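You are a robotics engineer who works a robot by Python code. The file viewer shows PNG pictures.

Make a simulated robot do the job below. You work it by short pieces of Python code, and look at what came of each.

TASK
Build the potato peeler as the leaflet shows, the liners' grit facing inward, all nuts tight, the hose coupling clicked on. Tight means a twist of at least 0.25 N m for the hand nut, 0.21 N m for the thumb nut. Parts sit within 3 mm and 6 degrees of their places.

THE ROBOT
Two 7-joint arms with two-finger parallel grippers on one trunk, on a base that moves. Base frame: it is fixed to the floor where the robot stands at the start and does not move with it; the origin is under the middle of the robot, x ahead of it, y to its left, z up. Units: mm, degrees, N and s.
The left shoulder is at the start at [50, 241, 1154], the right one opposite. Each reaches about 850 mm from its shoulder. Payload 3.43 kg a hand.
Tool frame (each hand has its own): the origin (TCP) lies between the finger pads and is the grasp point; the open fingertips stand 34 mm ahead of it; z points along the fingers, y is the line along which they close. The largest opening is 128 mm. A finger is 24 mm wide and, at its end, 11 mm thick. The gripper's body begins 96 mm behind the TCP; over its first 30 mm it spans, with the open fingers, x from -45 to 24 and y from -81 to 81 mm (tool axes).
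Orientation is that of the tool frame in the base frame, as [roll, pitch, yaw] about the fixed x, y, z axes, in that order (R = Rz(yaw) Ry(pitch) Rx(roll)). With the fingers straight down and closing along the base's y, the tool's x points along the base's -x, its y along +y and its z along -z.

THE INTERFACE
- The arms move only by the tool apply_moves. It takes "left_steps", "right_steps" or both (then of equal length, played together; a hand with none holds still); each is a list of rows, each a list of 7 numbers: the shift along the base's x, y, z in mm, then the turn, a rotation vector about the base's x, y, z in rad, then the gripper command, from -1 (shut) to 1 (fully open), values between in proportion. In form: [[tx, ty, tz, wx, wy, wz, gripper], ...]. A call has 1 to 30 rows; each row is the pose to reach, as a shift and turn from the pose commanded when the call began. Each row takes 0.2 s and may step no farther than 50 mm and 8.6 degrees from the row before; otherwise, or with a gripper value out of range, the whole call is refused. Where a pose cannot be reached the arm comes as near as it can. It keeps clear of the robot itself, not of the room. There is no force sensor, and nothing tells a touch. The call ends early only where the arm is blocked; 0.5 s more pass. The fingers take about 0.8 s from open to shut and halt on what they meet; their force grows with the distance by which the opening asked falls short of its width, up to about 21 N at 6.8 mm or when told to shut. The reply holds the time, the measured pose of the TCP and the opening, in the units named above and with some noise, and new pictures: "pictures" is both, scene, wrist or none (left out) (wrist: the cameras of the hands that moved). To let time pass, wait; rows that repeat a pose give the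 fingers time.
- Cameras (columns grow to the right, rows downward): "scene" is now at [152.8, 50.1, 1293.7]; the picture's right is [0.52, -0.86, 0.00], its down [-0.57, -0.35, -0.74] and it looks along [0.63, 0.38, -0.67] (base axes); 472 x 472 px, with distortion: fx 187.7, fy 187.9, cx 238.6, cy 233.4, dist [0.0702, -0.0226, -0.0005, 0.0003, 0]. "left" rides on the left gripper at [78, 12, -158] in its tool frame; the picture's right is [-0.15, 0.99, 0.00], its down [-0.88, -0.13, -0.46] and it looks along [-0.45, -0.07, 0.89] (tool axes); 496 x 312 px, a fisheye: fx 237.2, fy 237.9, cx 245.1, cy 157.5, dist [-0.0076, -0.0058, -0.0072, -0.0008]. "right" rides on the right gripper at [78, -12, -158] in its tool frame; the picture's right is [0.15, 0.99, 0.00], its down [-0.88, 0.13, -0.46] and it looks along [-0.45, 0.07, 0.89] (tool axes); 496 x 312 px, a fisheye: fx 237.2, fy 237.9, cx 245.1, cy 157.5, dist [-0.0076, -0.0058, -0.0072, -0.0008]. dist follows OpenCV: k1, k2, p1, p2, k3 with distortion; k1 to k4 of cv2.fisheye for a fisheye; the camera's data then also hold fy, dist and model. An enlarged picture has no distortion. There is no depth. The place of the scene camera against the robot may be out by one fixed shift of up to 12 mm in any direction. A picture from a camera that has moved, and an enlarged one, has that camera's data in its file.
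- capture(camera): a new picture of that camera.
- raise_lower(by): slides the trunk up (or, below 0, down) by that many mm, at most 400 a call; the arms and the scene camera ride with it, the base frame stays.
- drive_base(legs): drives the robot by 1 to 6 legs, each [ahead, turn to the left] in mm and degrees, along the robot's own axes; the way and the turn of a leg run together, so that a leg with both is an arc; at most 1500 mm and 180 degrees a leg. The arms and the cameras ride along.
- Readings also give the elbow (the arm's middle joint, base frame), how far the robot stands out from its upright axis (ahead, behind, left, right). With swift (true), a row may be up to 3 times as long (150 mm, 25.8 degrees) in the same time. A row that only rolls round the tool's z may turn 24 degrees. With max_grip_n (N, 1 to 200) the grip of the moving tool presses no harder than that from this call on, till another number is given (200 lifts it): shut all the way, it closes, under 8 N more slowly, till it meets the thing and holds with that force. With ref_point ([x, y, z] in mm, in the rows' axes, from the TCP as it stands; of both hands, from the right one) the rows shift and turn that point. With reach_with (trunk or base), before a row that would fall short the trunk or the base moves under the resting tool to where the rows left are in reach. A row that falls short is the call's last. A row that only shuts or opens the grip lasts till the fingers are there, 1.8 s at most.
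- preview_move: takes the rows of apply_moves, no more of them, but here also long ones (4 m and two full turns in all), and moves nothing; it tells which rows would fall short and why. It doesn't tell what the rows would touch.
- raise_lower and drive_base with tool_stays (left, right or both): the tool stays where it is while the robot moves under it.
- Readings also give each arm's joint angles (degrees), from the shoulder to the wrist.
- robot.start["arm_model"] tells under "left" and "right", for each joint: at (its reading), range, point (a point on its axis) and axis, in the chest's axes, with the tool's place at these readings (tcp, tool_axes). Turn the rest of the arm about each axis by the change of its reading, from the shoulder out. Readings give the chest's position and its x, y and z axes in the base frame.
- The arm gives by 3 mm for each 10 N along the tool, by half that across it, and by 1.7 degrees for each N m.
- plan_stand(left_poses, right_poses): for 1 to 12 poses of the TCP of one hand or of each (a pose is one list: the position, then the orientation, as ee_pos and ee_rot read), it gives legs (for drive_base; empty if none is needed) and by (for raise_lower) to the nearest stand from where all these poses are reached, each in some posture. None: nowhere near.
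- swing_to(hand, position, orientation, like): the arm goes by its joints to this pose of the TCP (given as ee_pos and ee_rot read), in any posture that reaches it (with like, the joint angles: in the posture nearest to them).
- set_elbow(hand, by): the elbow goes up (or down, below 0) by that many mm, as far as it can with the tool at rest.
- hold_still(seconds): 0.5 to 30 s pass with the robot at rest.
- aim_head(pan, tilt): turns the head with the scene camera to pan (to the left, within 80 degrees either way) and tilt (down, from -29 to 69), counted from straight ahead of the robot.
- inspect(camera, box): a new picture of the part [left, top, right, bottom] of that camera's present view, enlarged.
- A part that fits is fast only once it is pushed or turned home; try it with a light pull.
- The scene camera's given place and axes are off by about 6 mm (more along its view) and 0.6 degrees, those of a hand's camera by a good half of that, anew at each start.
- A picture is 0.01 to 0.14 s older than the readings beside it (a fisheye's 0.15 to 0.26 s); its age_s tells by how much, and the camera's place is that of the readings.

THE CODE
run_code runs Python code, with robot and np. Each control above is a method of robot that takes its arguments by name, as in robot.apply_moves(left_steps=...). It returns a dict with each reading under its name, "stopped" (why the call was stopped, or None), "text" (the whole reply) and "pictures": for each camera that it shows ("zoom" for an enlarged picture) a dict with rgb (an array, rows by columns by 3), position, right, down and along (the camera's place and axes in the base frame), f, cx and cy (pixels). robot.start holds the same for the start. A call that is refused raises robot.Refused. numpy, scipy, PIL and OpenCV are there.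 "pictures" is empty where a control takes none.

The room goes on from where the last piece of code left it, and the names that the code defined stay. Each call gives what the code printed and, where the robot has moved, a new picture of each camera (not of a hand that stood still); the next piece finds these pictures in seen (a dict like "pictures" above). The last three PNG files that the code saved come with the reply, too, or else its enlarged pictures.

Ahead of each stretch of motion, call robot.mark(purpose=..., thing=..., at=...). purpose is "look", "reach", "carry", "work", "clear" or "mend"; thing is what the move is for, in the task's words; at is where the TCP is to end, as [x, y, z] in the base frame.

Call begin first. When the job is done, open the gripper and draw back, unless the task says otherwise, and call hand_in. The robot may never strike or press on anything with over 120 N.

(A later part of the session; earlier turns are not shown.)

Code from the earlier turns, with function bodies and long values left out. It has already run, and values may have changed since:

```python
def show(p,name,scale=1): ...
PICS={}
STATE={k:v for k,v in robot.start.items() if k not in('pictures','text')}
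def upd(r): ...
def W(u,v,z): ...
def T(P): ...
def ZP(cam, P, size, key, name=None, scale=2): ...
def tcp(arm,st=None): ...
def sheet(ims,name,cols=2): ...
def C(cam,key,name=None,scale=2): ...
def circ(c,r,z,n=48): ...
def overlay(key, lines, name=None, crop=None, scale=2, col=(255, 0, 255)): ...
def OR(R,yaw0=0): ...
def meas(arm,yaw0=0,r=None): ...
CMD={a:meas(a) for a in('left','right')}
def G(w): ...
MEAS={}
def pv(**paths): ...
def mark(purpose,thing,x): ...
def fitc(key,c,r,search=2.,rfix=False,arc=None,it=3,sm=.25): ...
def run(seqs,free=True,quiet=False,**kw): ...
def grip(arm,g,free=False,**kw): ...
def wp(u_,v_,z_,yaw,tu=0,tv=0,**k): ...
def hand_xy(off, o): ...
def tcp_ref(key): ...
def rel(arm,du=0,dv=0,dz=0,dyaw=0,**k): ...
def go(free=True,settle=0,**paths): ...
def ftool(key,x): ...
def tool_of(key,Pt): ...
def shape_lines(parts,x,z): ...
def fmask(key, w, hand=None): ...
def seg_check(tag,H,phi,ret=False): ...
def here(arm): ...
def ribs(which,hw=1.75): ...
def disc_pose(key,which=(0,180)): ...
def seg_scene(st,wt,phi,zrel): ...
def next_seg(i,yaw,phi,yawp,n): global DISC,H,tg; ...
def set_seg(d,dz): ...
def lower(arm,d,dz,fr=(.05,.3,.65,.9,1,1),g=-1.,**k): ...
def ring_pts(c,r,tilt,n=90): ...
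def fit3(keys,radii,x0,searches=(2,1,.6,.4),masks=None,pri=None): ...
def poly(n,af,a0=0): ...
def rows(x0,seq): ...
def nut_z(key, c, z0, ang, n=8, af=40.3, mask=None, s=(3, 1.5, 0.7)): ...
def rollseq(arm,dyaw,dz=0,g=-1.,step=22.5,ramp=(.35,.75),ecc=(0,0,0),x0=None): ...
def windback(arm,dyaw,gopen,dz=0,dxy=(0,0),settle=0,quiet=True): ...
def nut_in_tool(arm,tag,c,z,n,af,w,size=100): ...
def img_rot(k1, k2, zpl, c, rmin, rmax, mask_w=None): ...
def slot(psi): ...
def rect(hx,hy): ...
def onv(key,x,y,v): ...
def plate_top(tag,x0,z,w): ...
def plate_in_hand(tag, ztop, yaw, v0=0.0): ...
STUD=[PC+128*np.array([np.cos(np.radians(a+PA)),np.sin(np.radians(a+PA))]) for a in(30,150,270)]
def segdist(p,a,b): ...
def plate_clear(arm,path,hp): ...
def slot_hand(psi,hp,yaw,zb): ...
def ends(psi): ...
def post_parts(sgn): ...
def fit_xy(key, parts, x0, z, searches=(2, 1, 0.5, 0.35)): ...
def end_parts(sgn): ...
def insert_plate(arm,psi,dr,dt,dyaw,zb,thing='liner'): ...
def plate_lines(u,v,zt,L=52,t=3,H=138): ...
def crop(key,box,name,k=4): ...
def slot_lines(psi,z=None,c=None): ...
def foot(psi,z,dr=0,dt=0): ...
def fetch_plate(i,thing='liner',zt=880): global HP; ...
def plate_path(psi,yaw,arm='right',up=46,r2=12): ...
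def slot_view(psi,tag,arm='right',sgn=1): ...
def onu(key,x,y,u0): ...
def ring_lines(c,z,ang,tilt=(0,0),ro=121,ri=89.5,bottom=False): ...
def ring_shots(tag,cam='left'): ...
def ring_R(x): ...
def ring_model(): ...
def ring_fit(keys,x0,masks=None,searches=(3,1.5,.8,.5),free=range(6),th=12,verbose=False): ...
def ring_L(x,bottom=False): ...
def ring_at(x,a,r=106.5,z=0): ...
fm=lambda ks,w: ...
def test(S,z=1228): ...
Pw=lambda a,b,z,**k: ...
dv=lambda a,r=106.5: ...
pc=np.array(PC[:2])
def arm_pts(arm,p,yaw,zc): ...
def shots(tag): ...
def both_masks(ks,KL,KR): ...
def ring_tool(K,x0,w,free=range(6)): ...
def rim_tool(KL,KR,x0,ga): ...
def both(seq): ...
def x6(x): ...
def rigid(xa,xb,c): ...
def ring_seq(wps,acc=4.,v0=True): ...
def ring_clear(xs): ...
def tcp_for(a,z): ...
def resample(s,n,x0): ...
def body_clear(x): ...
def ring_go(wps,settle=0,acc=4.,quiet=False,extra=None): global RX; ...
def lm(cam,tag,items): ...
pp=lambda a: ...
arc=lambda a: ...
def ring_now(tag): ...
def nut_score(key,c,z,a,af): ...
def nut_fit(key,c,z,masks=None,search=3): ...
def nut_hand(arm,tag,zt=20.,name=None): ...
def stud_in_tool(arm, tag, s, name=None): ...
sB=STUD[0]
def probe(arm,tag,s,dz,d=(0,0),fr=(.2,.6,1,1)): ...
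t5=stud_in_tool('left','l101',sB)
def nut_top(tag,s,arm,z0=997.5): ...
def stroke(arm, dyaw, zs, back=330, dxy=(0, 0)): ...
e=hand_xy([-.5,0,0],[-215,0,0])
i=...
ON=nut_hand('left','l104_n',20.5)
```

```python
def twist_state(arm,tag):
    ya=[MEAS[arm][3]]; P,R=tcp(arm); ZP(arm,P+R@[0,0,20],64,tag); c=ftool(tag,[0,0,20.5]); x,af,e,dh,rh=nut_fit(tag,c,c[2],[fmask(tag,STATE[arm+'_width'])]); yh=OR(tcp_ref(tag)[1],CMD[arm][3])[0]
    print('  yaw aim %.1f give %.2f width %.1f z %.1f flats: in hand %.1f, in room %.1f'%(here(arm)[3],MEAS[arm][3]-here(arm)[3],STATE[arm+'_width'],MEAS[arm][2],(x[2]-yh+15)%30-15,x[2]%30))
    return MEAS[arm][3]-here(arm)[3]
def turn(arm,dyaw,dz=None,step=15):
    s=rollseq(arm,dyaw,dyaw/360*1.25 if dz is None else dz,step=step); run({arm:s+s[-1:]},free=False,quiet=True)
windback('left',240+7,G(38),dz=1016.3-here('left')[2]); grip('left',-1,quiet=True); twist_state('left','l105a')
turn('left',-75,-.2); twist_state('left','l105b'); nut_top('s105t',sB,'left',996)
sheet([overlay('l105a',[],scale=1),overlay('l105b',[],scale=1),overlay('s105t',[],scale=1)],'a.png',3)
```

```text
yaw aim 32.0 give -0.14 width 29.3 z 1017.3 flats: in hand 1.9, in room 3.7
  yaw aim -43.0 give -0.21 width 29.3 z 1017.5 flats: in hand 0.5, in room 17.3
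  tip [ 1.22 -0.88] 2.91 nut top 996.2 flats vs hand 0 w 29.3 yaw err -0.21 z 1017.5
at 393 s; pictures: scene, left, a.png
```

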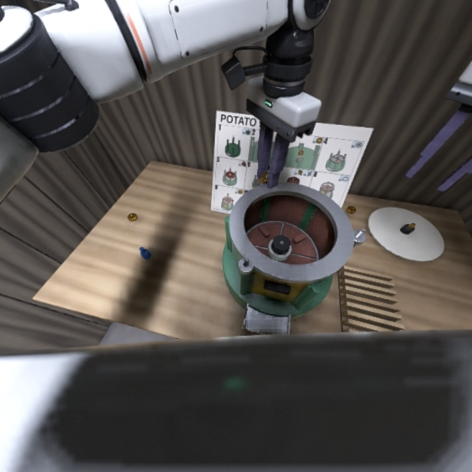

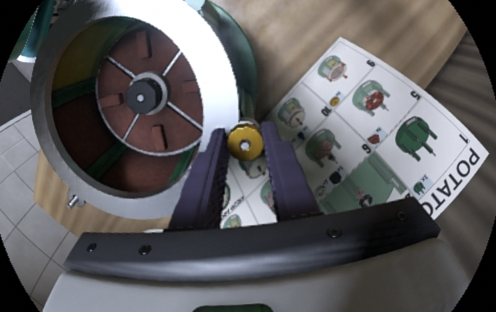

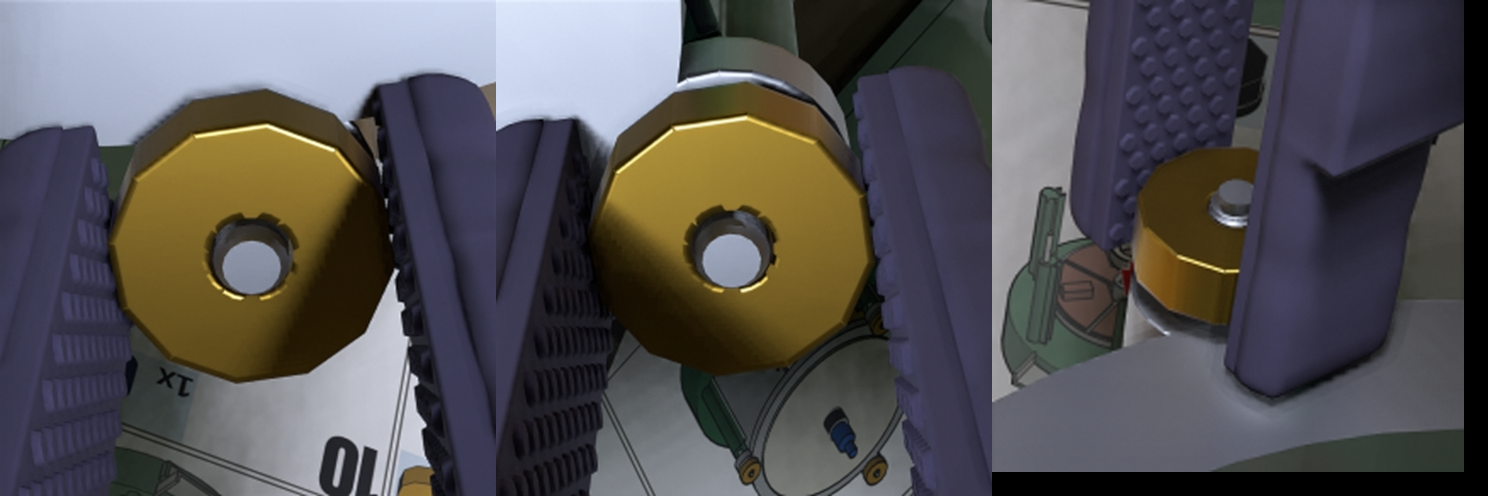

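```python
import inspect as _ins
print(here('left'),here('right'))
print(MEAS)
print(STATE.keys())
```

```text
[ 878.    343.48 1016.1   -42.97   -0.04    0.07] [ 899.85   39.98 1059.51  -30.1     0.09    0.06]
{'right': array([ 899.7 ,   39.97, 1059.03,  -30.2 ,    0.17,    0.13]), 'left': array([ 877.26,  343.06, 1017.53,  -43.17,   -0.12,    0.16])}
dict_keys(['stopped', 't', 'left_ee_pos', 'left_ee_rot', 'left_width', 'left_joint angles', 'left_elbow', 'right_ee_pos', 'right_ee_rot', 'right_width', 'right_joint angles', 'right_elbow', 'trunk travel left (down, up)', 'robot x, y, heading', 'stands out', 'chest position', 'chest axes', 'head pan, tilt', 'arm_model', "right joints allow a turn about the tool's z of", "left joints allow a turn about the tool's z of", 'stopped in leg 2'])
at 393 s; pictures: none, as the robot has not moved
```

```python
mark('work','thumb nut',[878,343.5,1016])
turn('left',-60,-0.1)
twist_state('left','l106')
print(STATE['left_joint angles'])
```

```text
yaw aim -103.0 give -0.24 width 28.8 z 1016.8 flats: in hand 10.5, in room 27.3
[101.3, -10.6, -87.4, 52.5, 98.6, -97.3, -56.1]
at 394 s; pictures: scene, left, 1525_zoom.png
```

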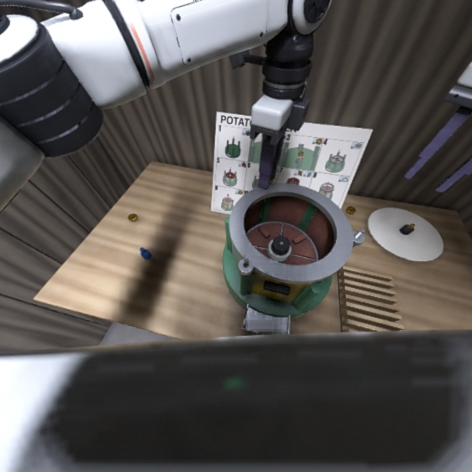

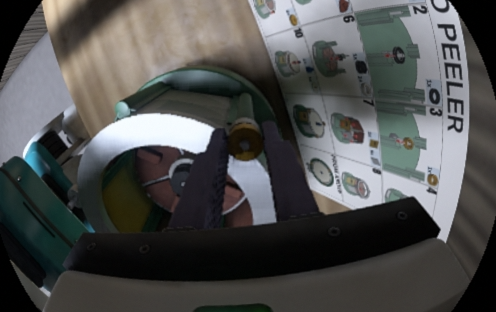

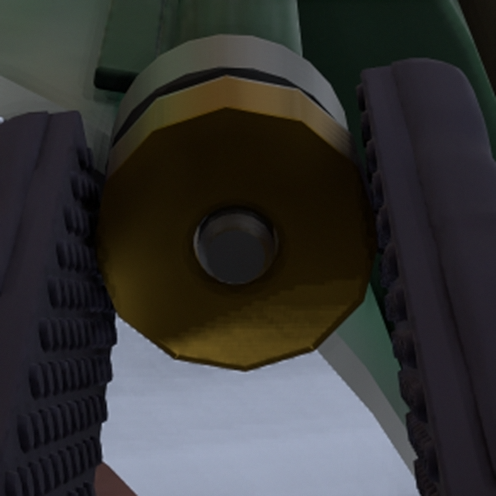

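```python
turn('left',-45,-0.1)
twist_state('left','l107')
print(STATE['left_joint angles'])
```

```text
yaw aim -148.0 give 0.11 width 27.3 z 1015.8 flats: in hand -7.2, in room 25.0
[101.4, -10.6, -86.8, 52.4, 98.2, -97.7, -100.6]
at 395 s; pictures: scene, left, 1530_zoom.png
```

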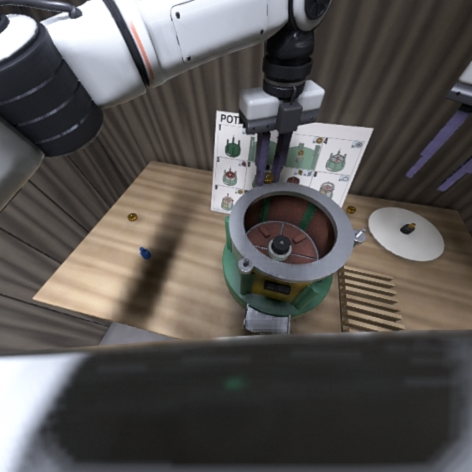

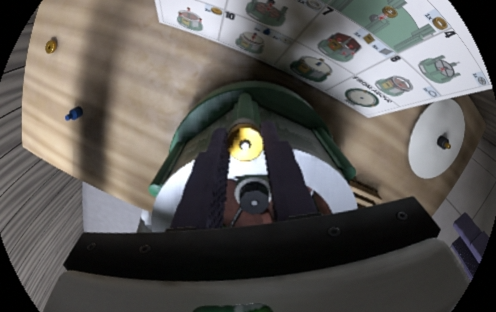

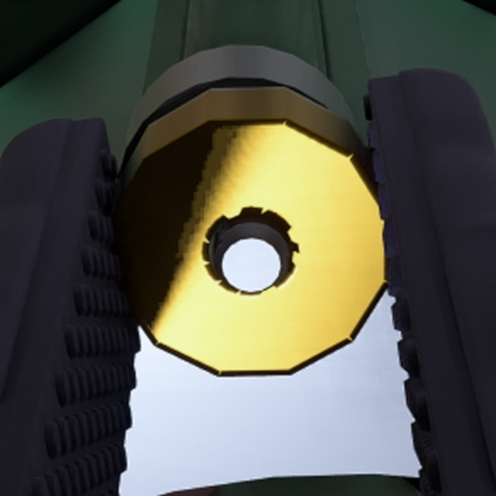

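```python
def give_avg(arm,n=6):
    ys=[]
    for i in range(n):
        r=robot.capture(camera=arm)
        if arm+'_ee_rot' in r: 
            upd(r); ys.append(meas(arm,CMD[arm][3])[3]-here(arm)[3])
    return np.round(ys,2)
print(give_avg('left'))
turn('left',-10,0.3,step=6)
twist_state('left','l108')
print(give_avg('left'))
P,R=tcp('left'); c=ftool('l108',[0,0,20.5]); x,af,e,dh,rh=nut_fit('l108',c,c[2],[fmask('l108',STATE['left_width'])])
overlay('l108',shape_lines(poly(12,af),x,c[2]),'a.png')
```

```text
[]
  yaw aim -158.0 give 0.40 width 27.3 z 1016.2 flats: in hand -6.8, in room 15.5
[]
at 397 s; pictures: scene, left, a.png
```

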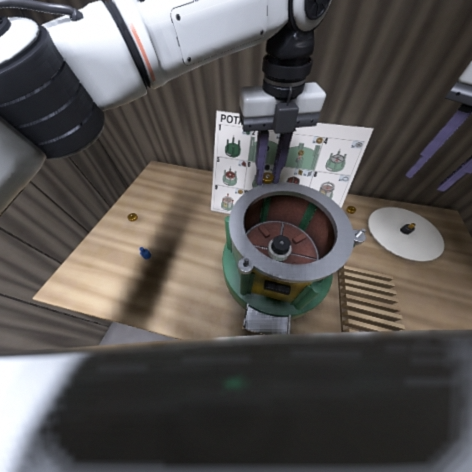

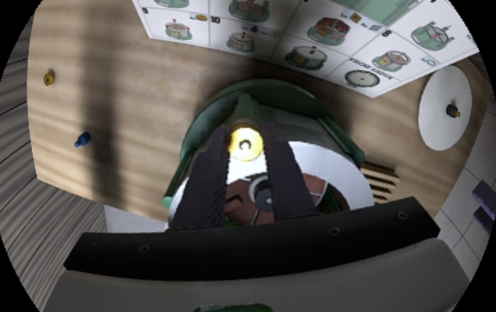

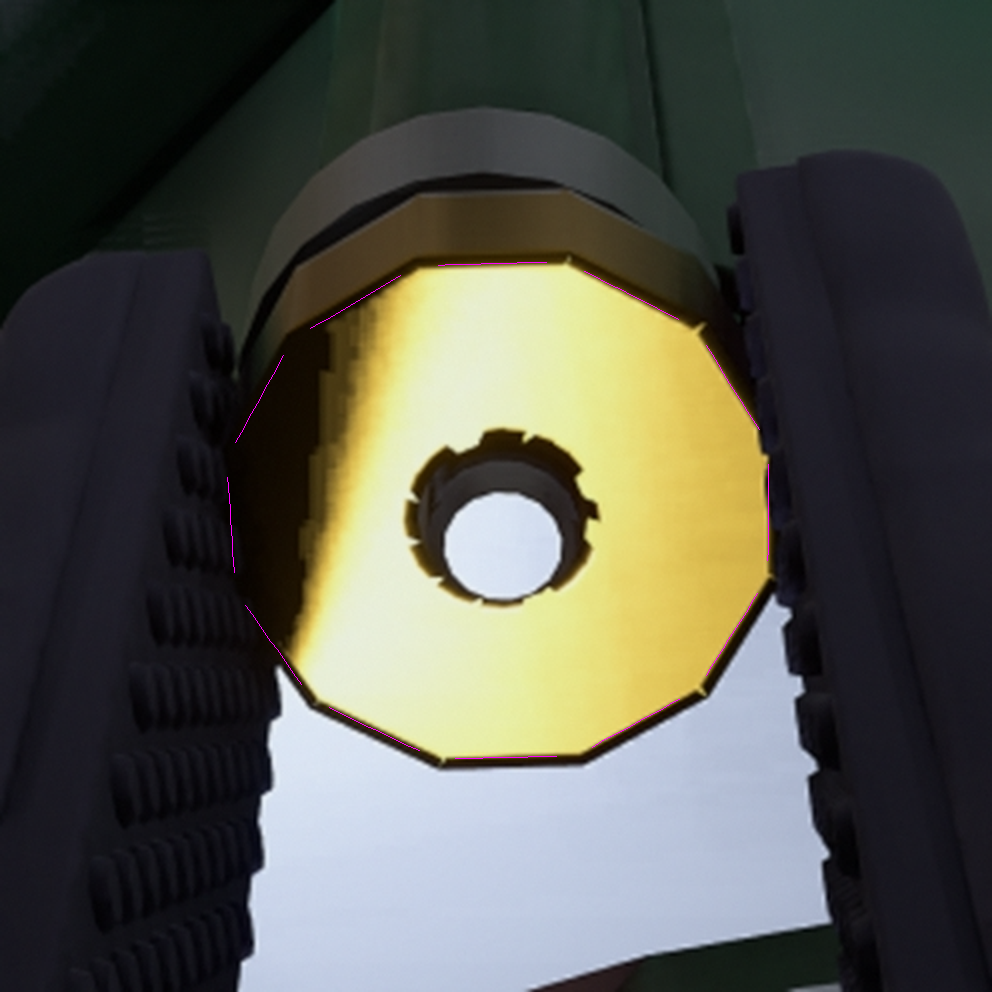

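```python
ZP('left',W(*pc,980),260,'l108s')
mark('clear','thumb nut',[878,343.5,1017])
y0=MEAS['left'][3]
run({'left':[(CMD['left'].copy(),G(44))]*2},free=False)
ZP('left',W(*pc,980),260,'l109s')
P,R=tcp_ref('l108s'); c=T(P)[:2]
print('spring back reading',MEAS['left'][3]-y0,'img',img_rot('l108s','l109s',904,c,70,190,44))
ZP('scene',W(*STUD[0],992),60,'s109')
show(PICS['s109'],'b.png',2)
```

```text
t=397.5 left n=2 at [ 877.9   342.85 1016.15 -158.18    0.11   -0.03] err [-0.1  -0.63 -0.05 -0.21  0.14 -0.1 ] w 44.1 q [101, -11, -86, 52, 97, -98, -111] chest z 1149.2
spring back reading -0.6140919878308182 img -1.1932579025626182
at 398 s; pictures: scene, left, b.png
```

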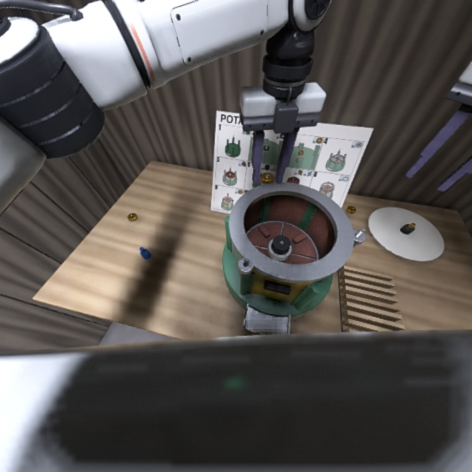

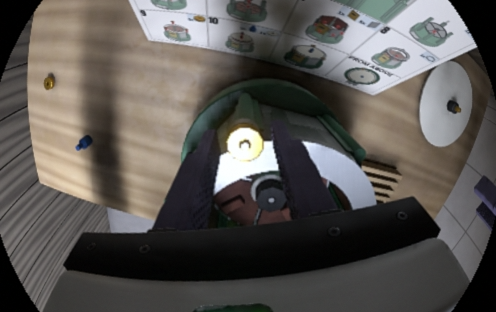

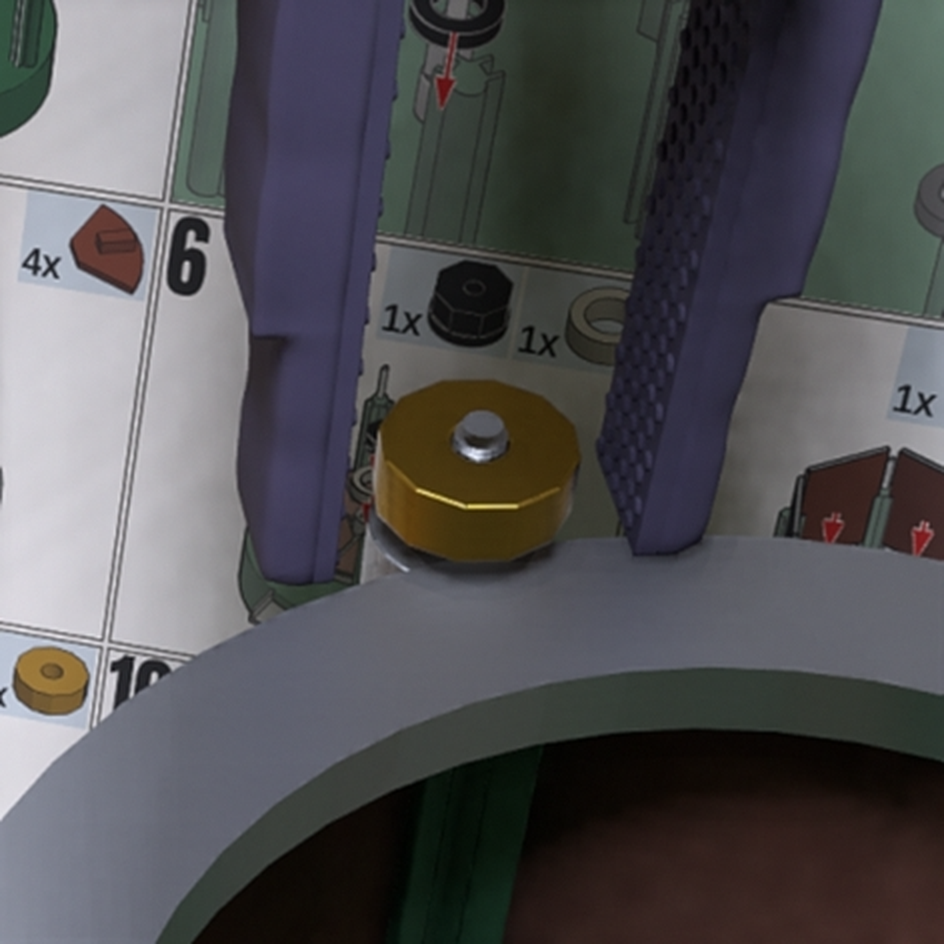

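```python
ZP('scene',W(1057,42.3,773),70,'s110R'); ZP('right',W(1057,42.3,773),90,'r110R'); ZP('scene',W(833.3,773.8,773),70,'s110L'); C('right','r110')
sheet([overlay(k,[],scale=1) for k in ['s110R','r110R','s110L']],'a.png',3)
show(PICS['r110'],'b.png',2)
for ya in (-120,-90,-60,-30,0,30,60,90):
    print(ya,end=' ')
    pv(right=[wp(1057,42.3,900,ya,g=G(44)),wp(1057,42.3,794,ya,g=G(44))])
```

```text
-120 16 rows: every row is in reach
-90 13 rows: every row is in reach
-60 11 rows: every row is in reach
-30 11 rows: every row is in reach
0 11 rows: every row is in reach
30 13 rows: right hand would fall short: row 8, 9, 10, 11, 12, 13 (row 8: joint 7 at its end (1 is at the shoulder); short by 5.0 mm and 1.0 degrees; another posture of the arm reaches the last pose; with reach_with the robot looks for a place from which the rows are in reach)
60 17 rows: right hand would fall short: row 9, 10, 11, 12, 13, 14, 15, 16, 17 (row 9: joint 7 at its end (1 is at the shoulder); short by 5.0 mm and 2.0 degrees; another posture of the arm reaches the last pose; with reach_with the robot looks for a place from which the rows are in reach)
90 20 rows: right hand would fall short: row 9, 10, 11, 12, 13, 14, 15, 16, 17, 18, 19, 20 (row 9: joint 7 at its end (1 is at the shoulder); short by 4.0 mm and 2.0 degrees; another posture of the arm reaches the last pose; with reach_with the robot looks for a place from which the rows are in reach)
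at 398 s; pictures: scene, a.png, b.png
```

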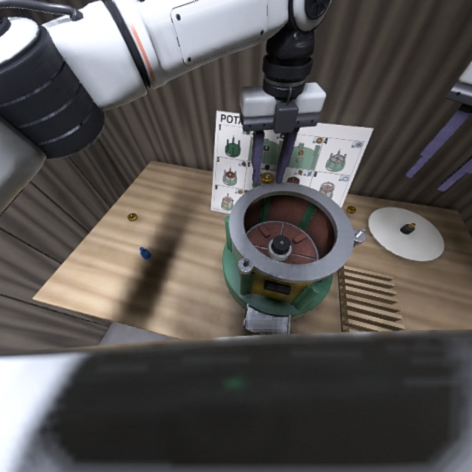

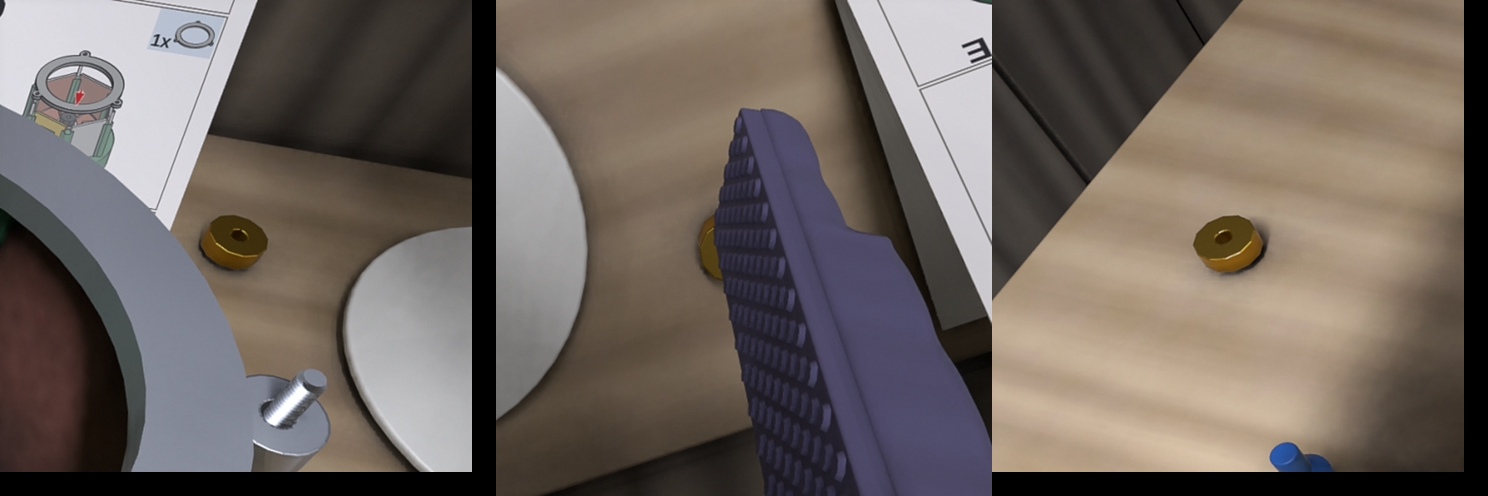

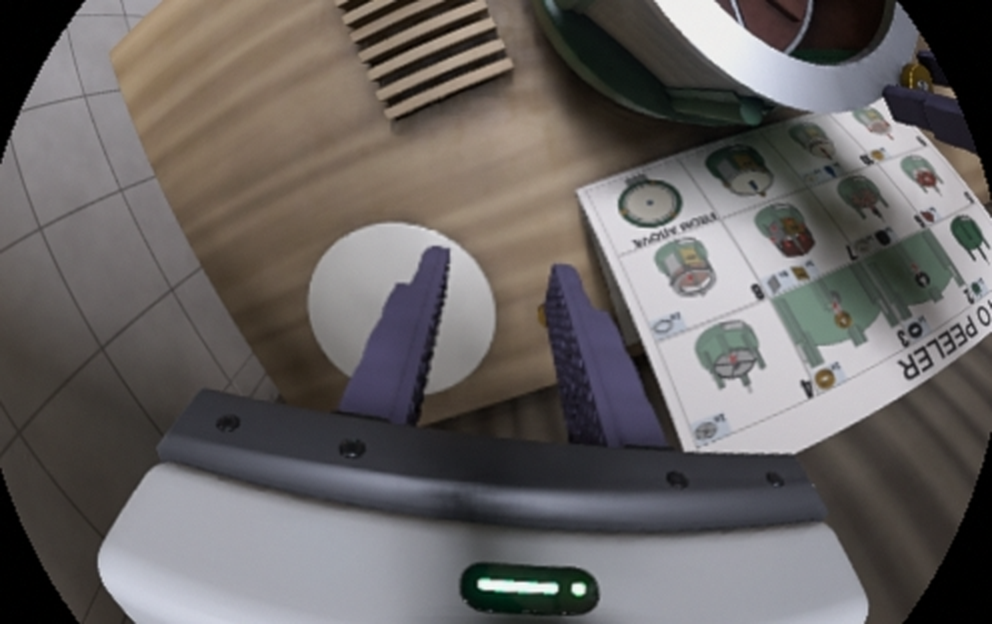

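```python
P,R=tcp('left')
ZP('scene',P+R@[0,0,-140],220,'s111')
def toolbox(P,R,x0,x1,y0,y1,z):
    Q=np.array([[x0,y0,z],[x1,y0,z],[x1,y1,z],[x0,y1,z],[x0,y0,z]],float); Q=np.concatenate([np.linspace(Q[i],Q[i+1],10) for i in range(4)])
    return np.array([T(P+R@q) for q in Q])
overlay('s111',[toolbox(P,R,-45,24,-81,81,-96),toolbox(P,R,-45,24,-65,65,-126)],'a.png')
# leaflet side in right camera
ZP('right',W(1040,112,850),260,'r111')
L=[np.linspace([938,112,758.3],[1083,112,1026],20),np.linspace([938,112,758.3],[1100,112,758.3],20),np.linspace([1083,112,758.3],[1083,112,1026],20)]
overlay('r111',L,'b.png')
```

```text
at 398 s; pictures: a.png, b.png
```

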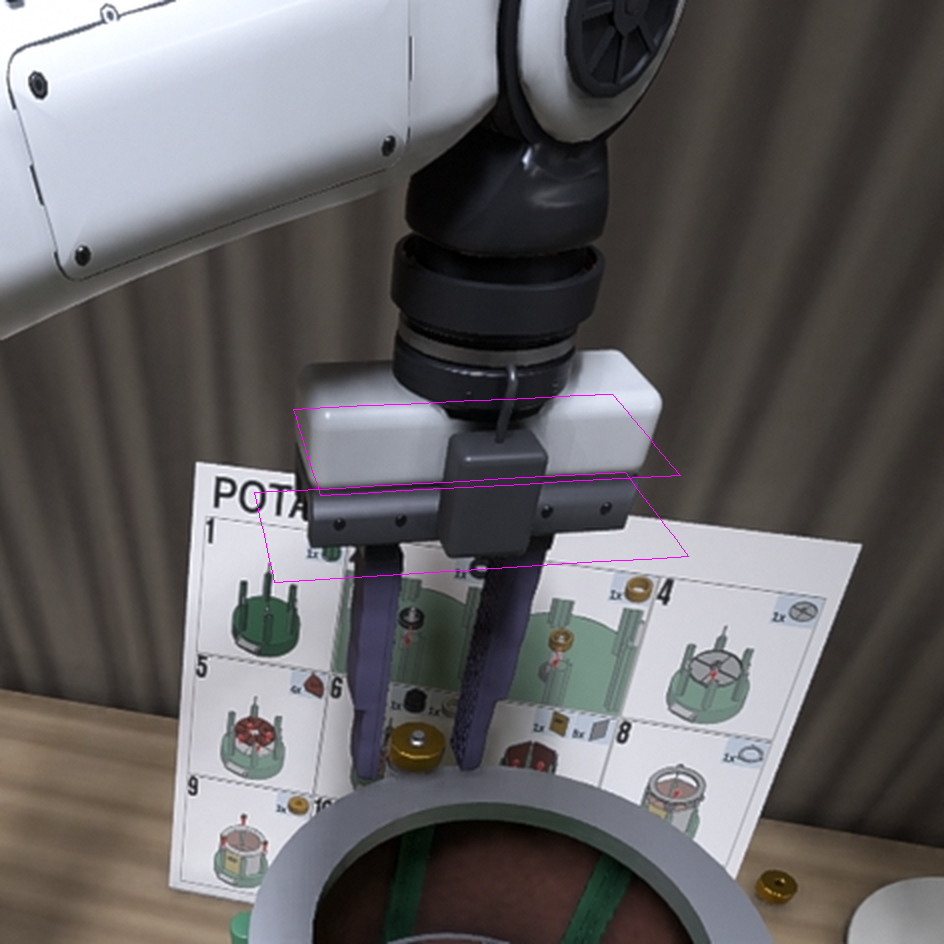

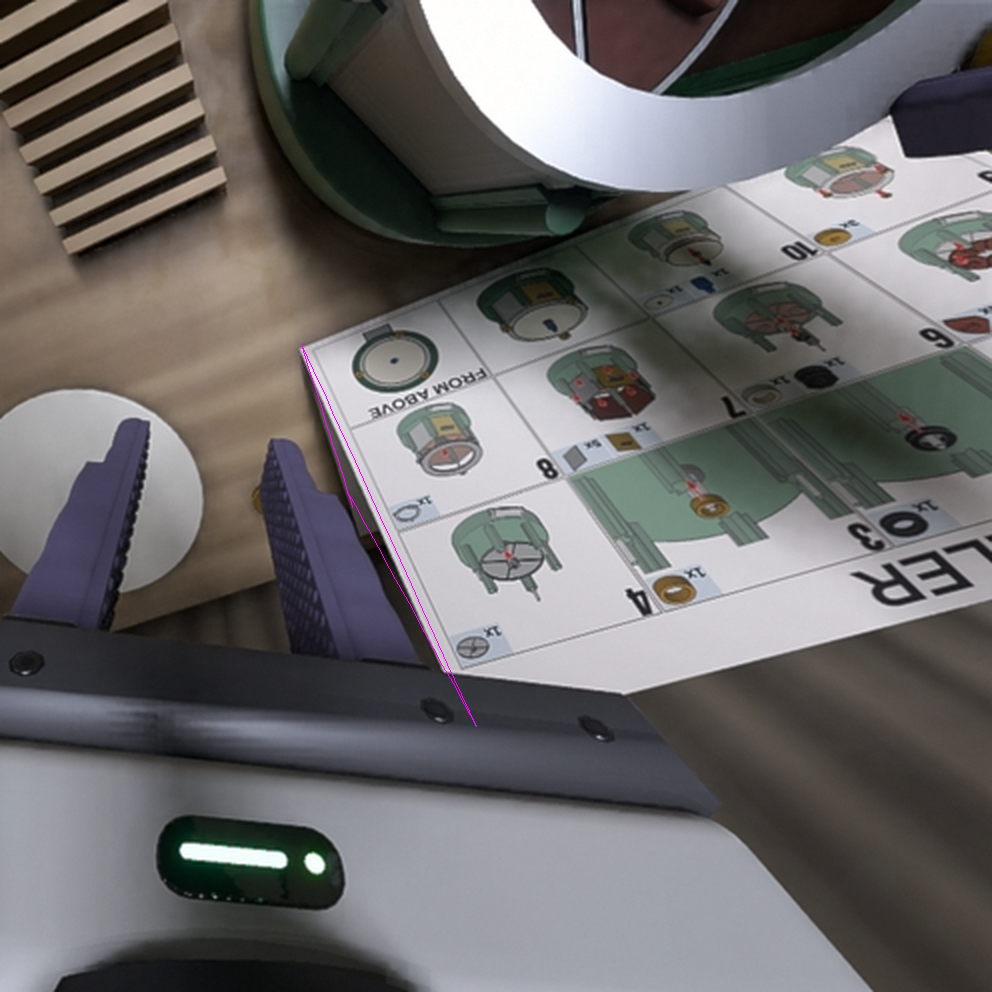

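```python
ims=[]
for tag,c in (('s112R',(1057,42.3)),('s112L',(833.3,773.8))):
    ZP('scene',W(*c,773),35,tag)
    x,af,e,dh,rh=nut_fit(tag,np.array([*c,773.6]),773.6,search=5); print(tag,x,af,e,dh,rh)
    ims.append(overlay(tag,shape_lines(poly(12,af),x,773.6)+[circ(x[:2]+dh,rh,773.6)],scale=2))
sheet(ims,'a.png',2)
print(here('left'))
for ya in (-131,-101,-71,-41,-11,19,49):
    print(ya,end=' ')
    pv(left=[rel('left',dz=45,g=G(44)),wp(833.3,773.8,900,ya,g=G(44)),wp(833.3,773.8,794,ya,g=G(44))])
```

```text
s112R [1057.81   42.31   19.57] 28.2 0.1 [-0.49  0.12] 4.09
s112L [834.21 772.78  18.8 ] 29.0 0.06 [-0.05  0.02] 4.21
[ 878.    343.48 1016.2  -157.97   -0.04    0.07]
-131 18 rows: every row is in reach
-101 18 rows: every row is in reach
-71 19 rows: every row is in reach
-41 23 rows: every row is in reach
-11 26 rows: every row is in reach
19 30 rows: every row is in reach
49 33 rows: every row is in reach
at 398 s; pictures: scene, a.png
```

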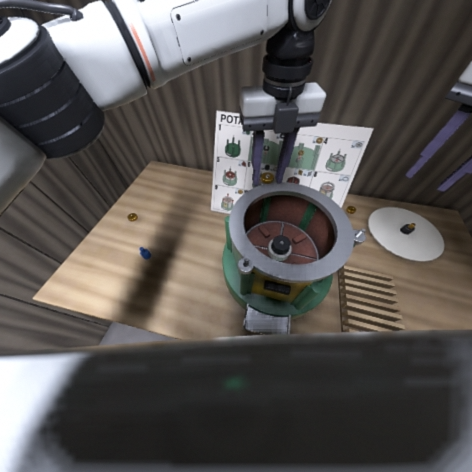

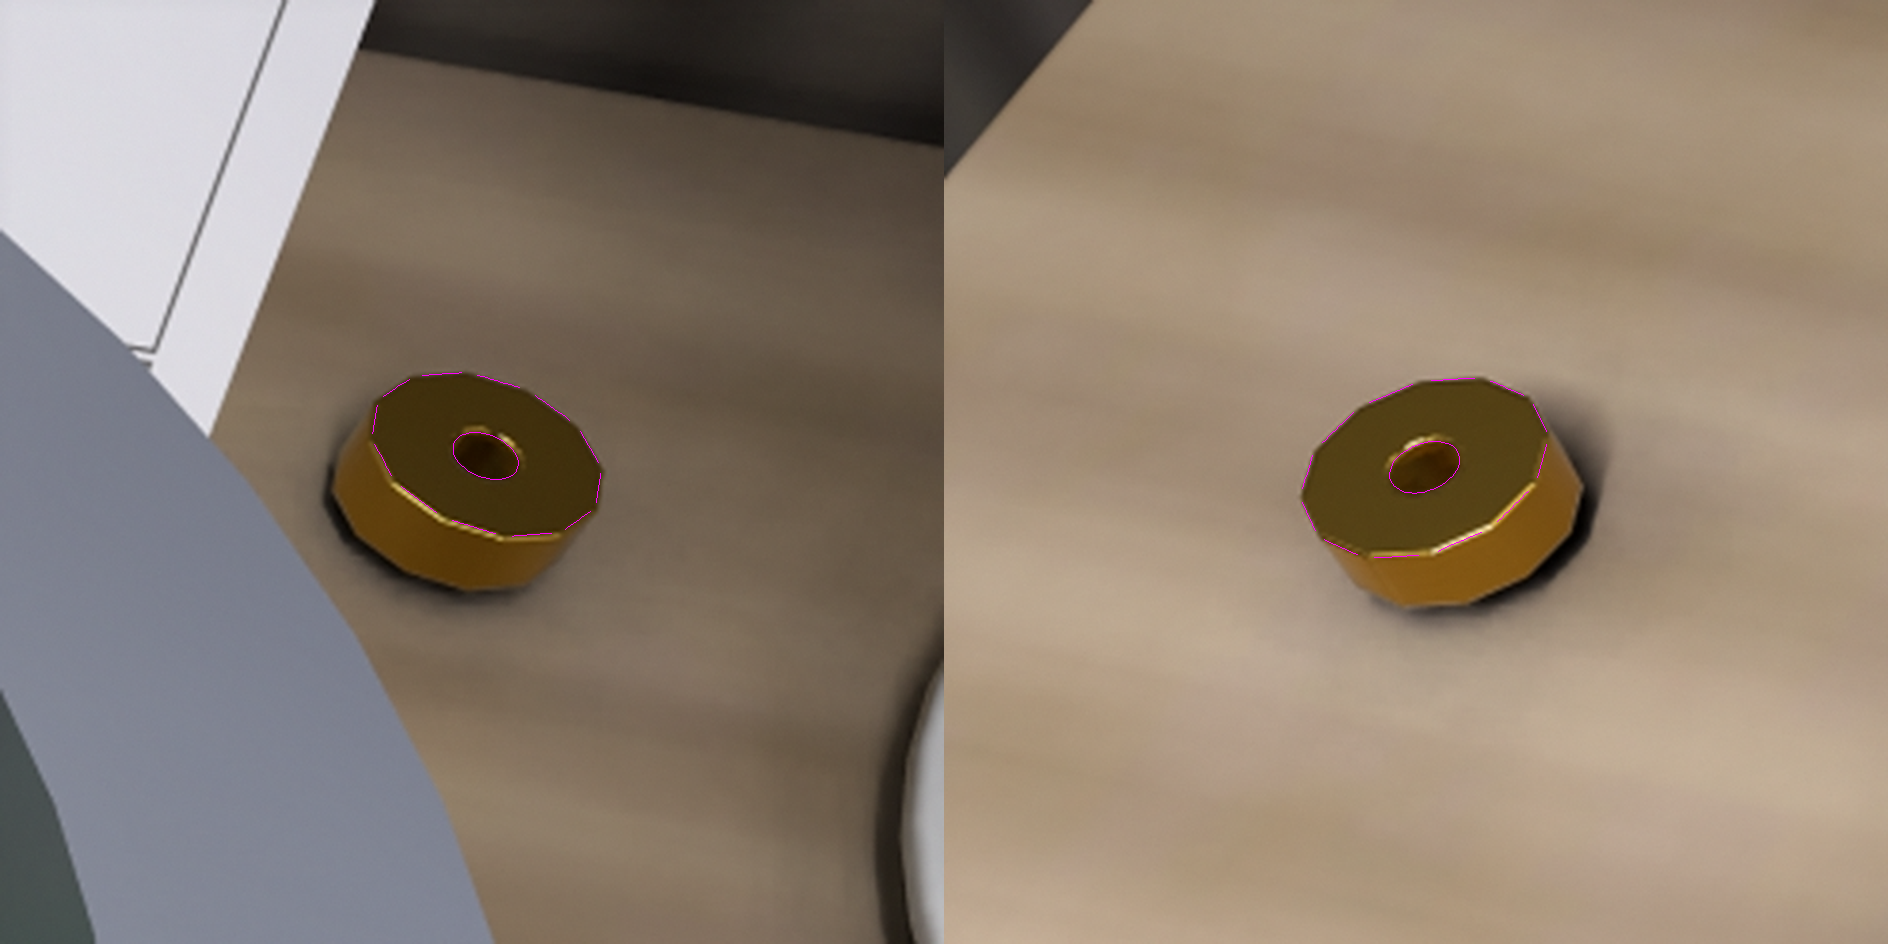

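```python
nL=np.array([833.3,773.6]); nR=np.array([1056.6,42.6])
L=[rel('left',dz=50,g=G(44),r=20),wp(860,540,1050,-105,r=80),wp(*nL,880,-41,r=40),wp(*nL,824,-41,v=25)]
R_=[wp(1030,38,960,-44,g=G(44),r=50),wp(nR[0],41,880,-44,r=30),wp(*nR,824,-44,v=25)]
pv(left=L,right=R_)
mark('reach','thumb nuts',[*nL,824])
go(left=L,right=R_,settle=1)
ims=[]
for arm,c in (('left',nL),('right',nR)):
    tag=arm[0]+'113'; ZP(arm,W(*c,773.6),50,tag); x,af,e,dh,rh=nut_fit(tag,np.array([*c,773.6]),773.6,[fmask(tag,44)],search=5)
    print(arm,x,af,e,dh,rh,'tool',tool_of(tag,[x[0],x[1],773.6]))
    ims.append(overlay(tag,shape_lines(poly(12,af),x,773.6)+[circ(x[:2]+dh,rh,773.6)],scale=2))
sheet(ims,'a.png',2)
```

```text
21 rows: every row is in reach
t=402.2 left n=22 at [833.57 773.44 824.68 -41.19  -0.06  -0.04] err [ 0.27 -0.16  0.68 -0.19 -0.06 -0.04] w 44.1 q [83, 41, -96, 64, 90, -78, -35] chest z 1152.5
t=402.2 right n=22 at [1054.71   41.91  824.98  -44.3     0.17   -0.11] err [-1.89 -0.69  0.98 -0.3   0.17 -0.11] w 44.2 q [77, 45, -83, 52, -96, 82, -113] chest z 1152.5
left [833.77 771.36  19.06] 28.6 0.06 [0.03 0.33] 4.42 tool [-0.95 -0.87 52.05]
right [1057.92   39.39   19.53] 28.6 0.07 [0.46 0.16] 4.53 tool [-2.21  0.42 51.96]
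at 402 s; pictures: scene, right, left, a.png
```

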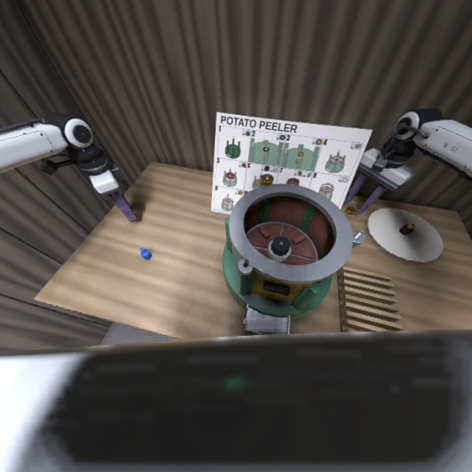

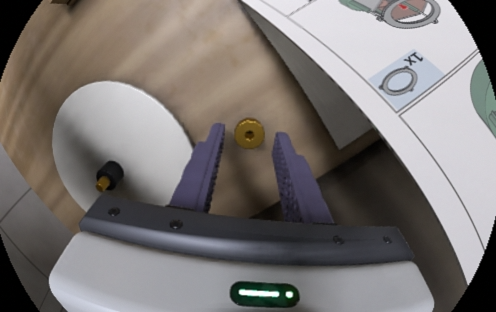

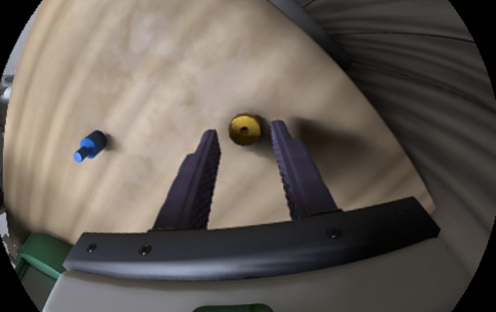

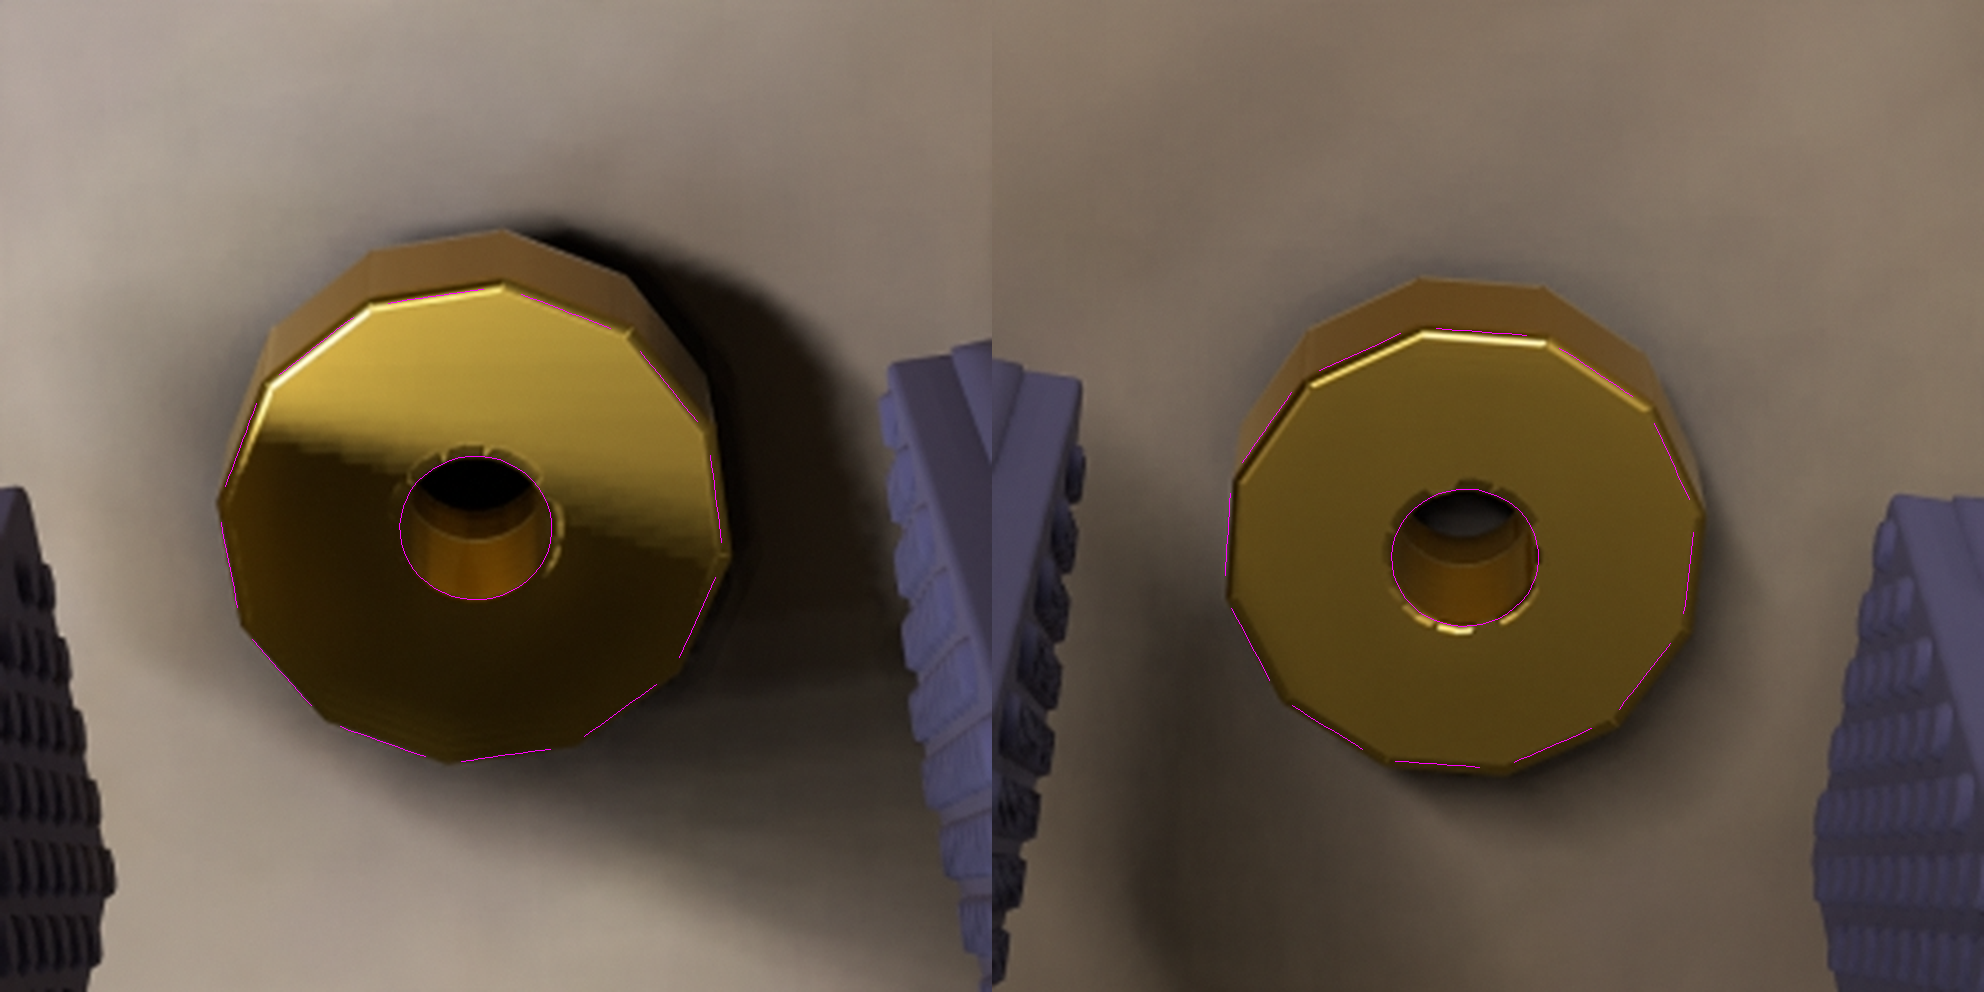

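```python
ZP('right',W(999,-111.5,785),70,'r114n'); ZP('right',W(999,-111.5,770),260,'r114l'); ZP('left',W(714.5,658.2,782),70,'l114c'); ZP('scene',W(714.5,658.2,782),50,'s114c'); ZP('scene',W(999,-111.5,785),60,'s114n'); ZP('scene',W(999,-111.5,770),220,'s114l')
sheet([overlay(k,[],scale=1) for k in ['r114n','r114l','l114c','s114n','s114l','s114c']],'a.png',3)
dL=hand_xy([-0.95,-1.37,0],[-41,0,0]); dR=hand_xy([-1.6,1.2,0],[-44,0,0]); print(dL,dR)
mark('reach','thumb nuts',[*nL,794.3])
fr=(.12,.45,.78,.95,1)
run({'left':[(CMD['left']+[dL[0]*min(1,f*2),dL[1]*min(1,f*2),-30.2*f,0,0,0],G(44)) for f in fr],'right':[(CMD['right']+[dR[0]*min(1,f*2),dR[1]*min(1,f*2),-30.4*f,1*f,0,0],G(44)) for f in fr]},free=False)
for arm in('left','right'):
    P,R=tcp(arm); tag=arm[0]+'115'; ZP(arm,P+R@[0,0,20],64,tag); c=T(P); x,af,e,dh,rh=nut_fit(tag,np.array([c[0],c[1],773.6]),773.6,[fmask(tag,44)],search=4); print(arm,x,af,tool_of(tag,[x[0],x[1],773.6]))
print(ON)
```

```text
[-0.18 -1.66  0.  ] [ 1.98 -0.25  0.  ]
t=403.6 left n=5 at [832.9  771.28 794.01 -41.11  -0.02  -0.11] err [-0.35 -0.58 -0.13 -0.02  0.01 -0.09] w 44.2 q [80, 39, -96, 61, 89, -75, -35] chest z 1152.6
t=403.6 right n=5 at [1058.07   43.22  794.07  -43.38    0.26   -0.01] err [ 0.43  1.21 -0.01 -0.23  0.17  0.04] w 44.2 q [74, 42, -83, 46, -96, 79, -116] chest z 1152.6
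left [831.9  772.72  18.99] 28.6 [ 1.2   0.54 20.52]
right [1056.39   41.34   19.42] 28.2 [ 0.62 -1.96 20.64]
[-0.57 -0.03 20.5 ]
at 404 s; pictures: scene, right, left, a.png
```

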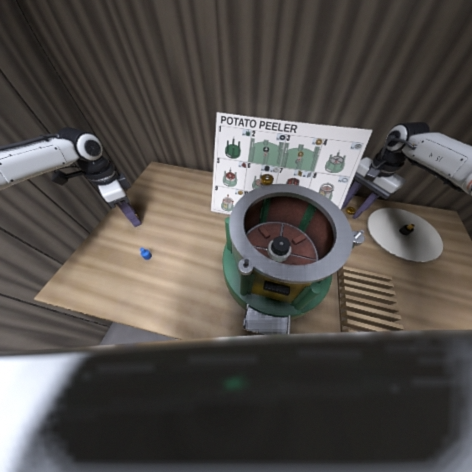

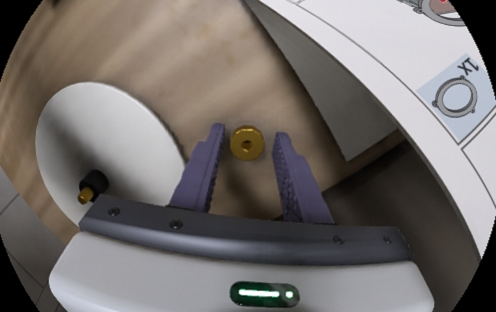

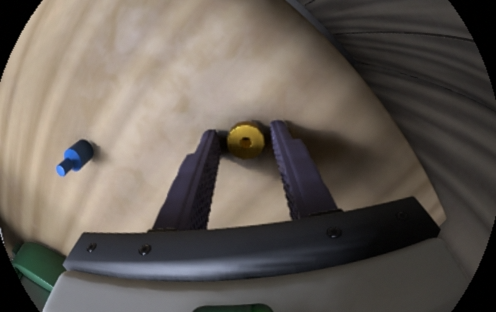

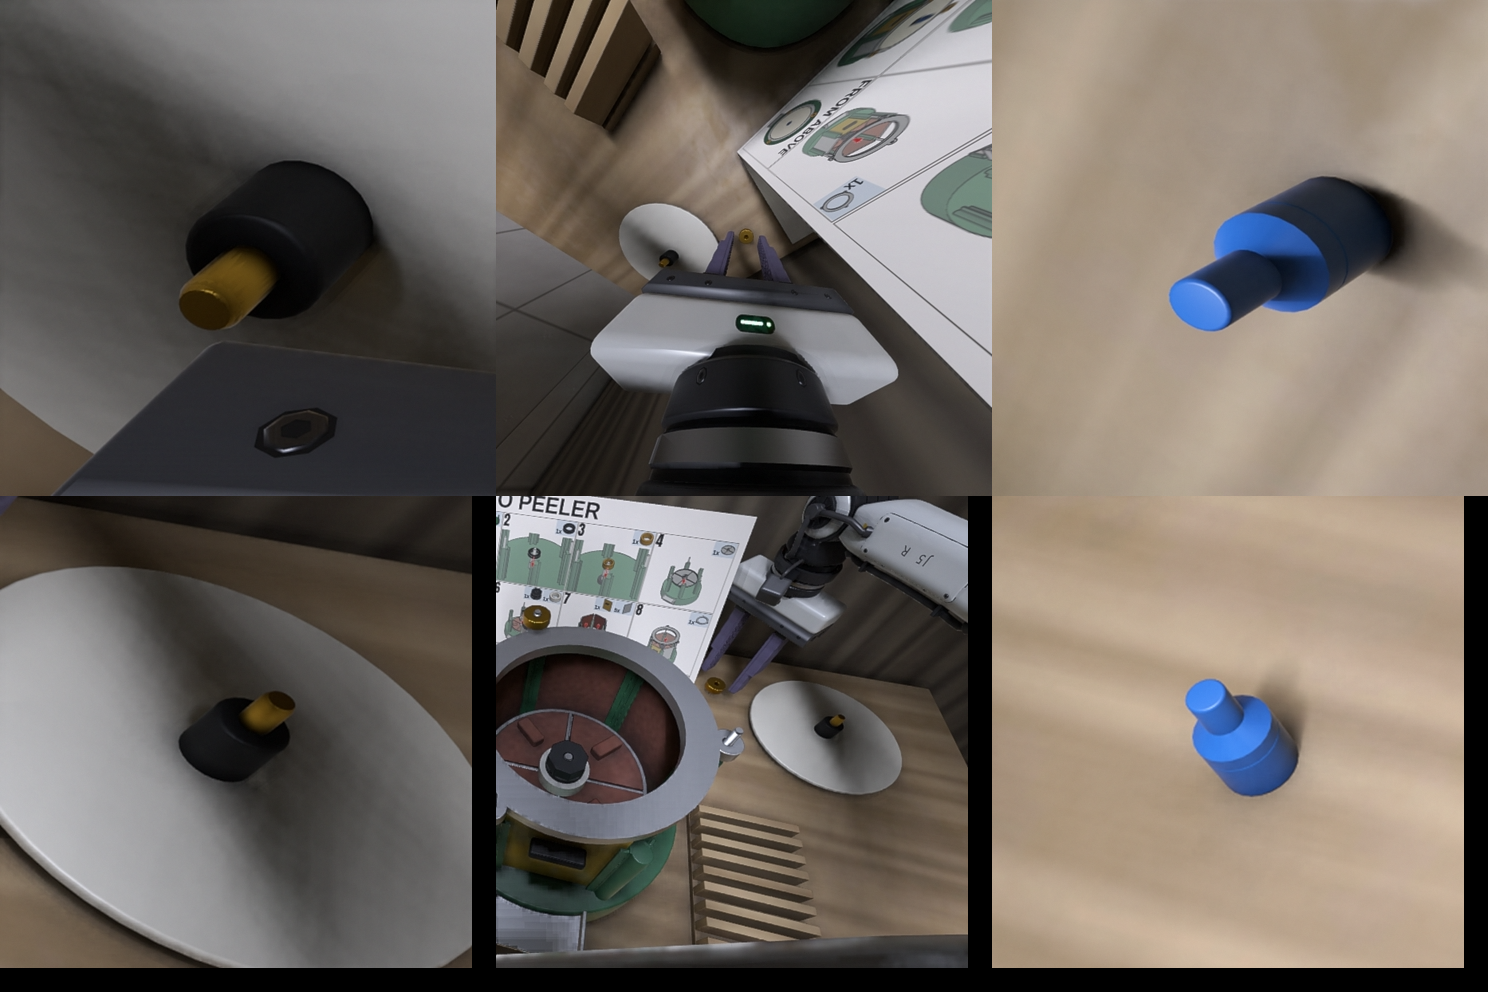

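```python
dL=hand_xy([0.9,0,0],[-41,0,0]); dR=hand_xy([0.9,-0.9,0],[-43,0,0])
xl=CMD['left']+[dL[0],dL[1],0.2,0,0,0]; xr=CMD['right']+[dR[0],dR[1],0.2,0.5,0,0]
run({'left':[(xl,G(36)),(xl,-1.)],'right':[(xr,G(36)),(xr,-1.)]},free=False)
ONL=nut_hand('left','l116',20.5,'a.png'); ONR=nut_hand('right','r116',20.5,'b.png')
```

```text
t=404.5 left n=2 at [832.42 771.85 794.53 -41.24  -0.1   -0.13] err [-0.16 -0.61  0.19 -0.15 -0.07 -0.11] w 27.0 q [80, 40, -96, 61, 89, -75, -36] chest z 1152.6
t=404.5 right n=2 at [1056.62   41.38  794.49  -42.71   -0.11   -0.01] err [ 0.25 -0.59  0.2  -0.06 -0.2   0.05] w 28.3 q [74, 42, -83, 47, -96, 79, -116] chest z 1152.6
nut in tool [ 0.47 -0.19 20.5 ] flat angle -7.5 af 28.6 0.04 hole [-0.08  0.21] 4.37
nut in tool [ 0.26  0.   20.5 ] flat angle 1.9 af 28.6 0.15 hole [ 0.03 -0.01] 4.52
at 405 s; pictures: scene, right, left, a.png, b.png
```

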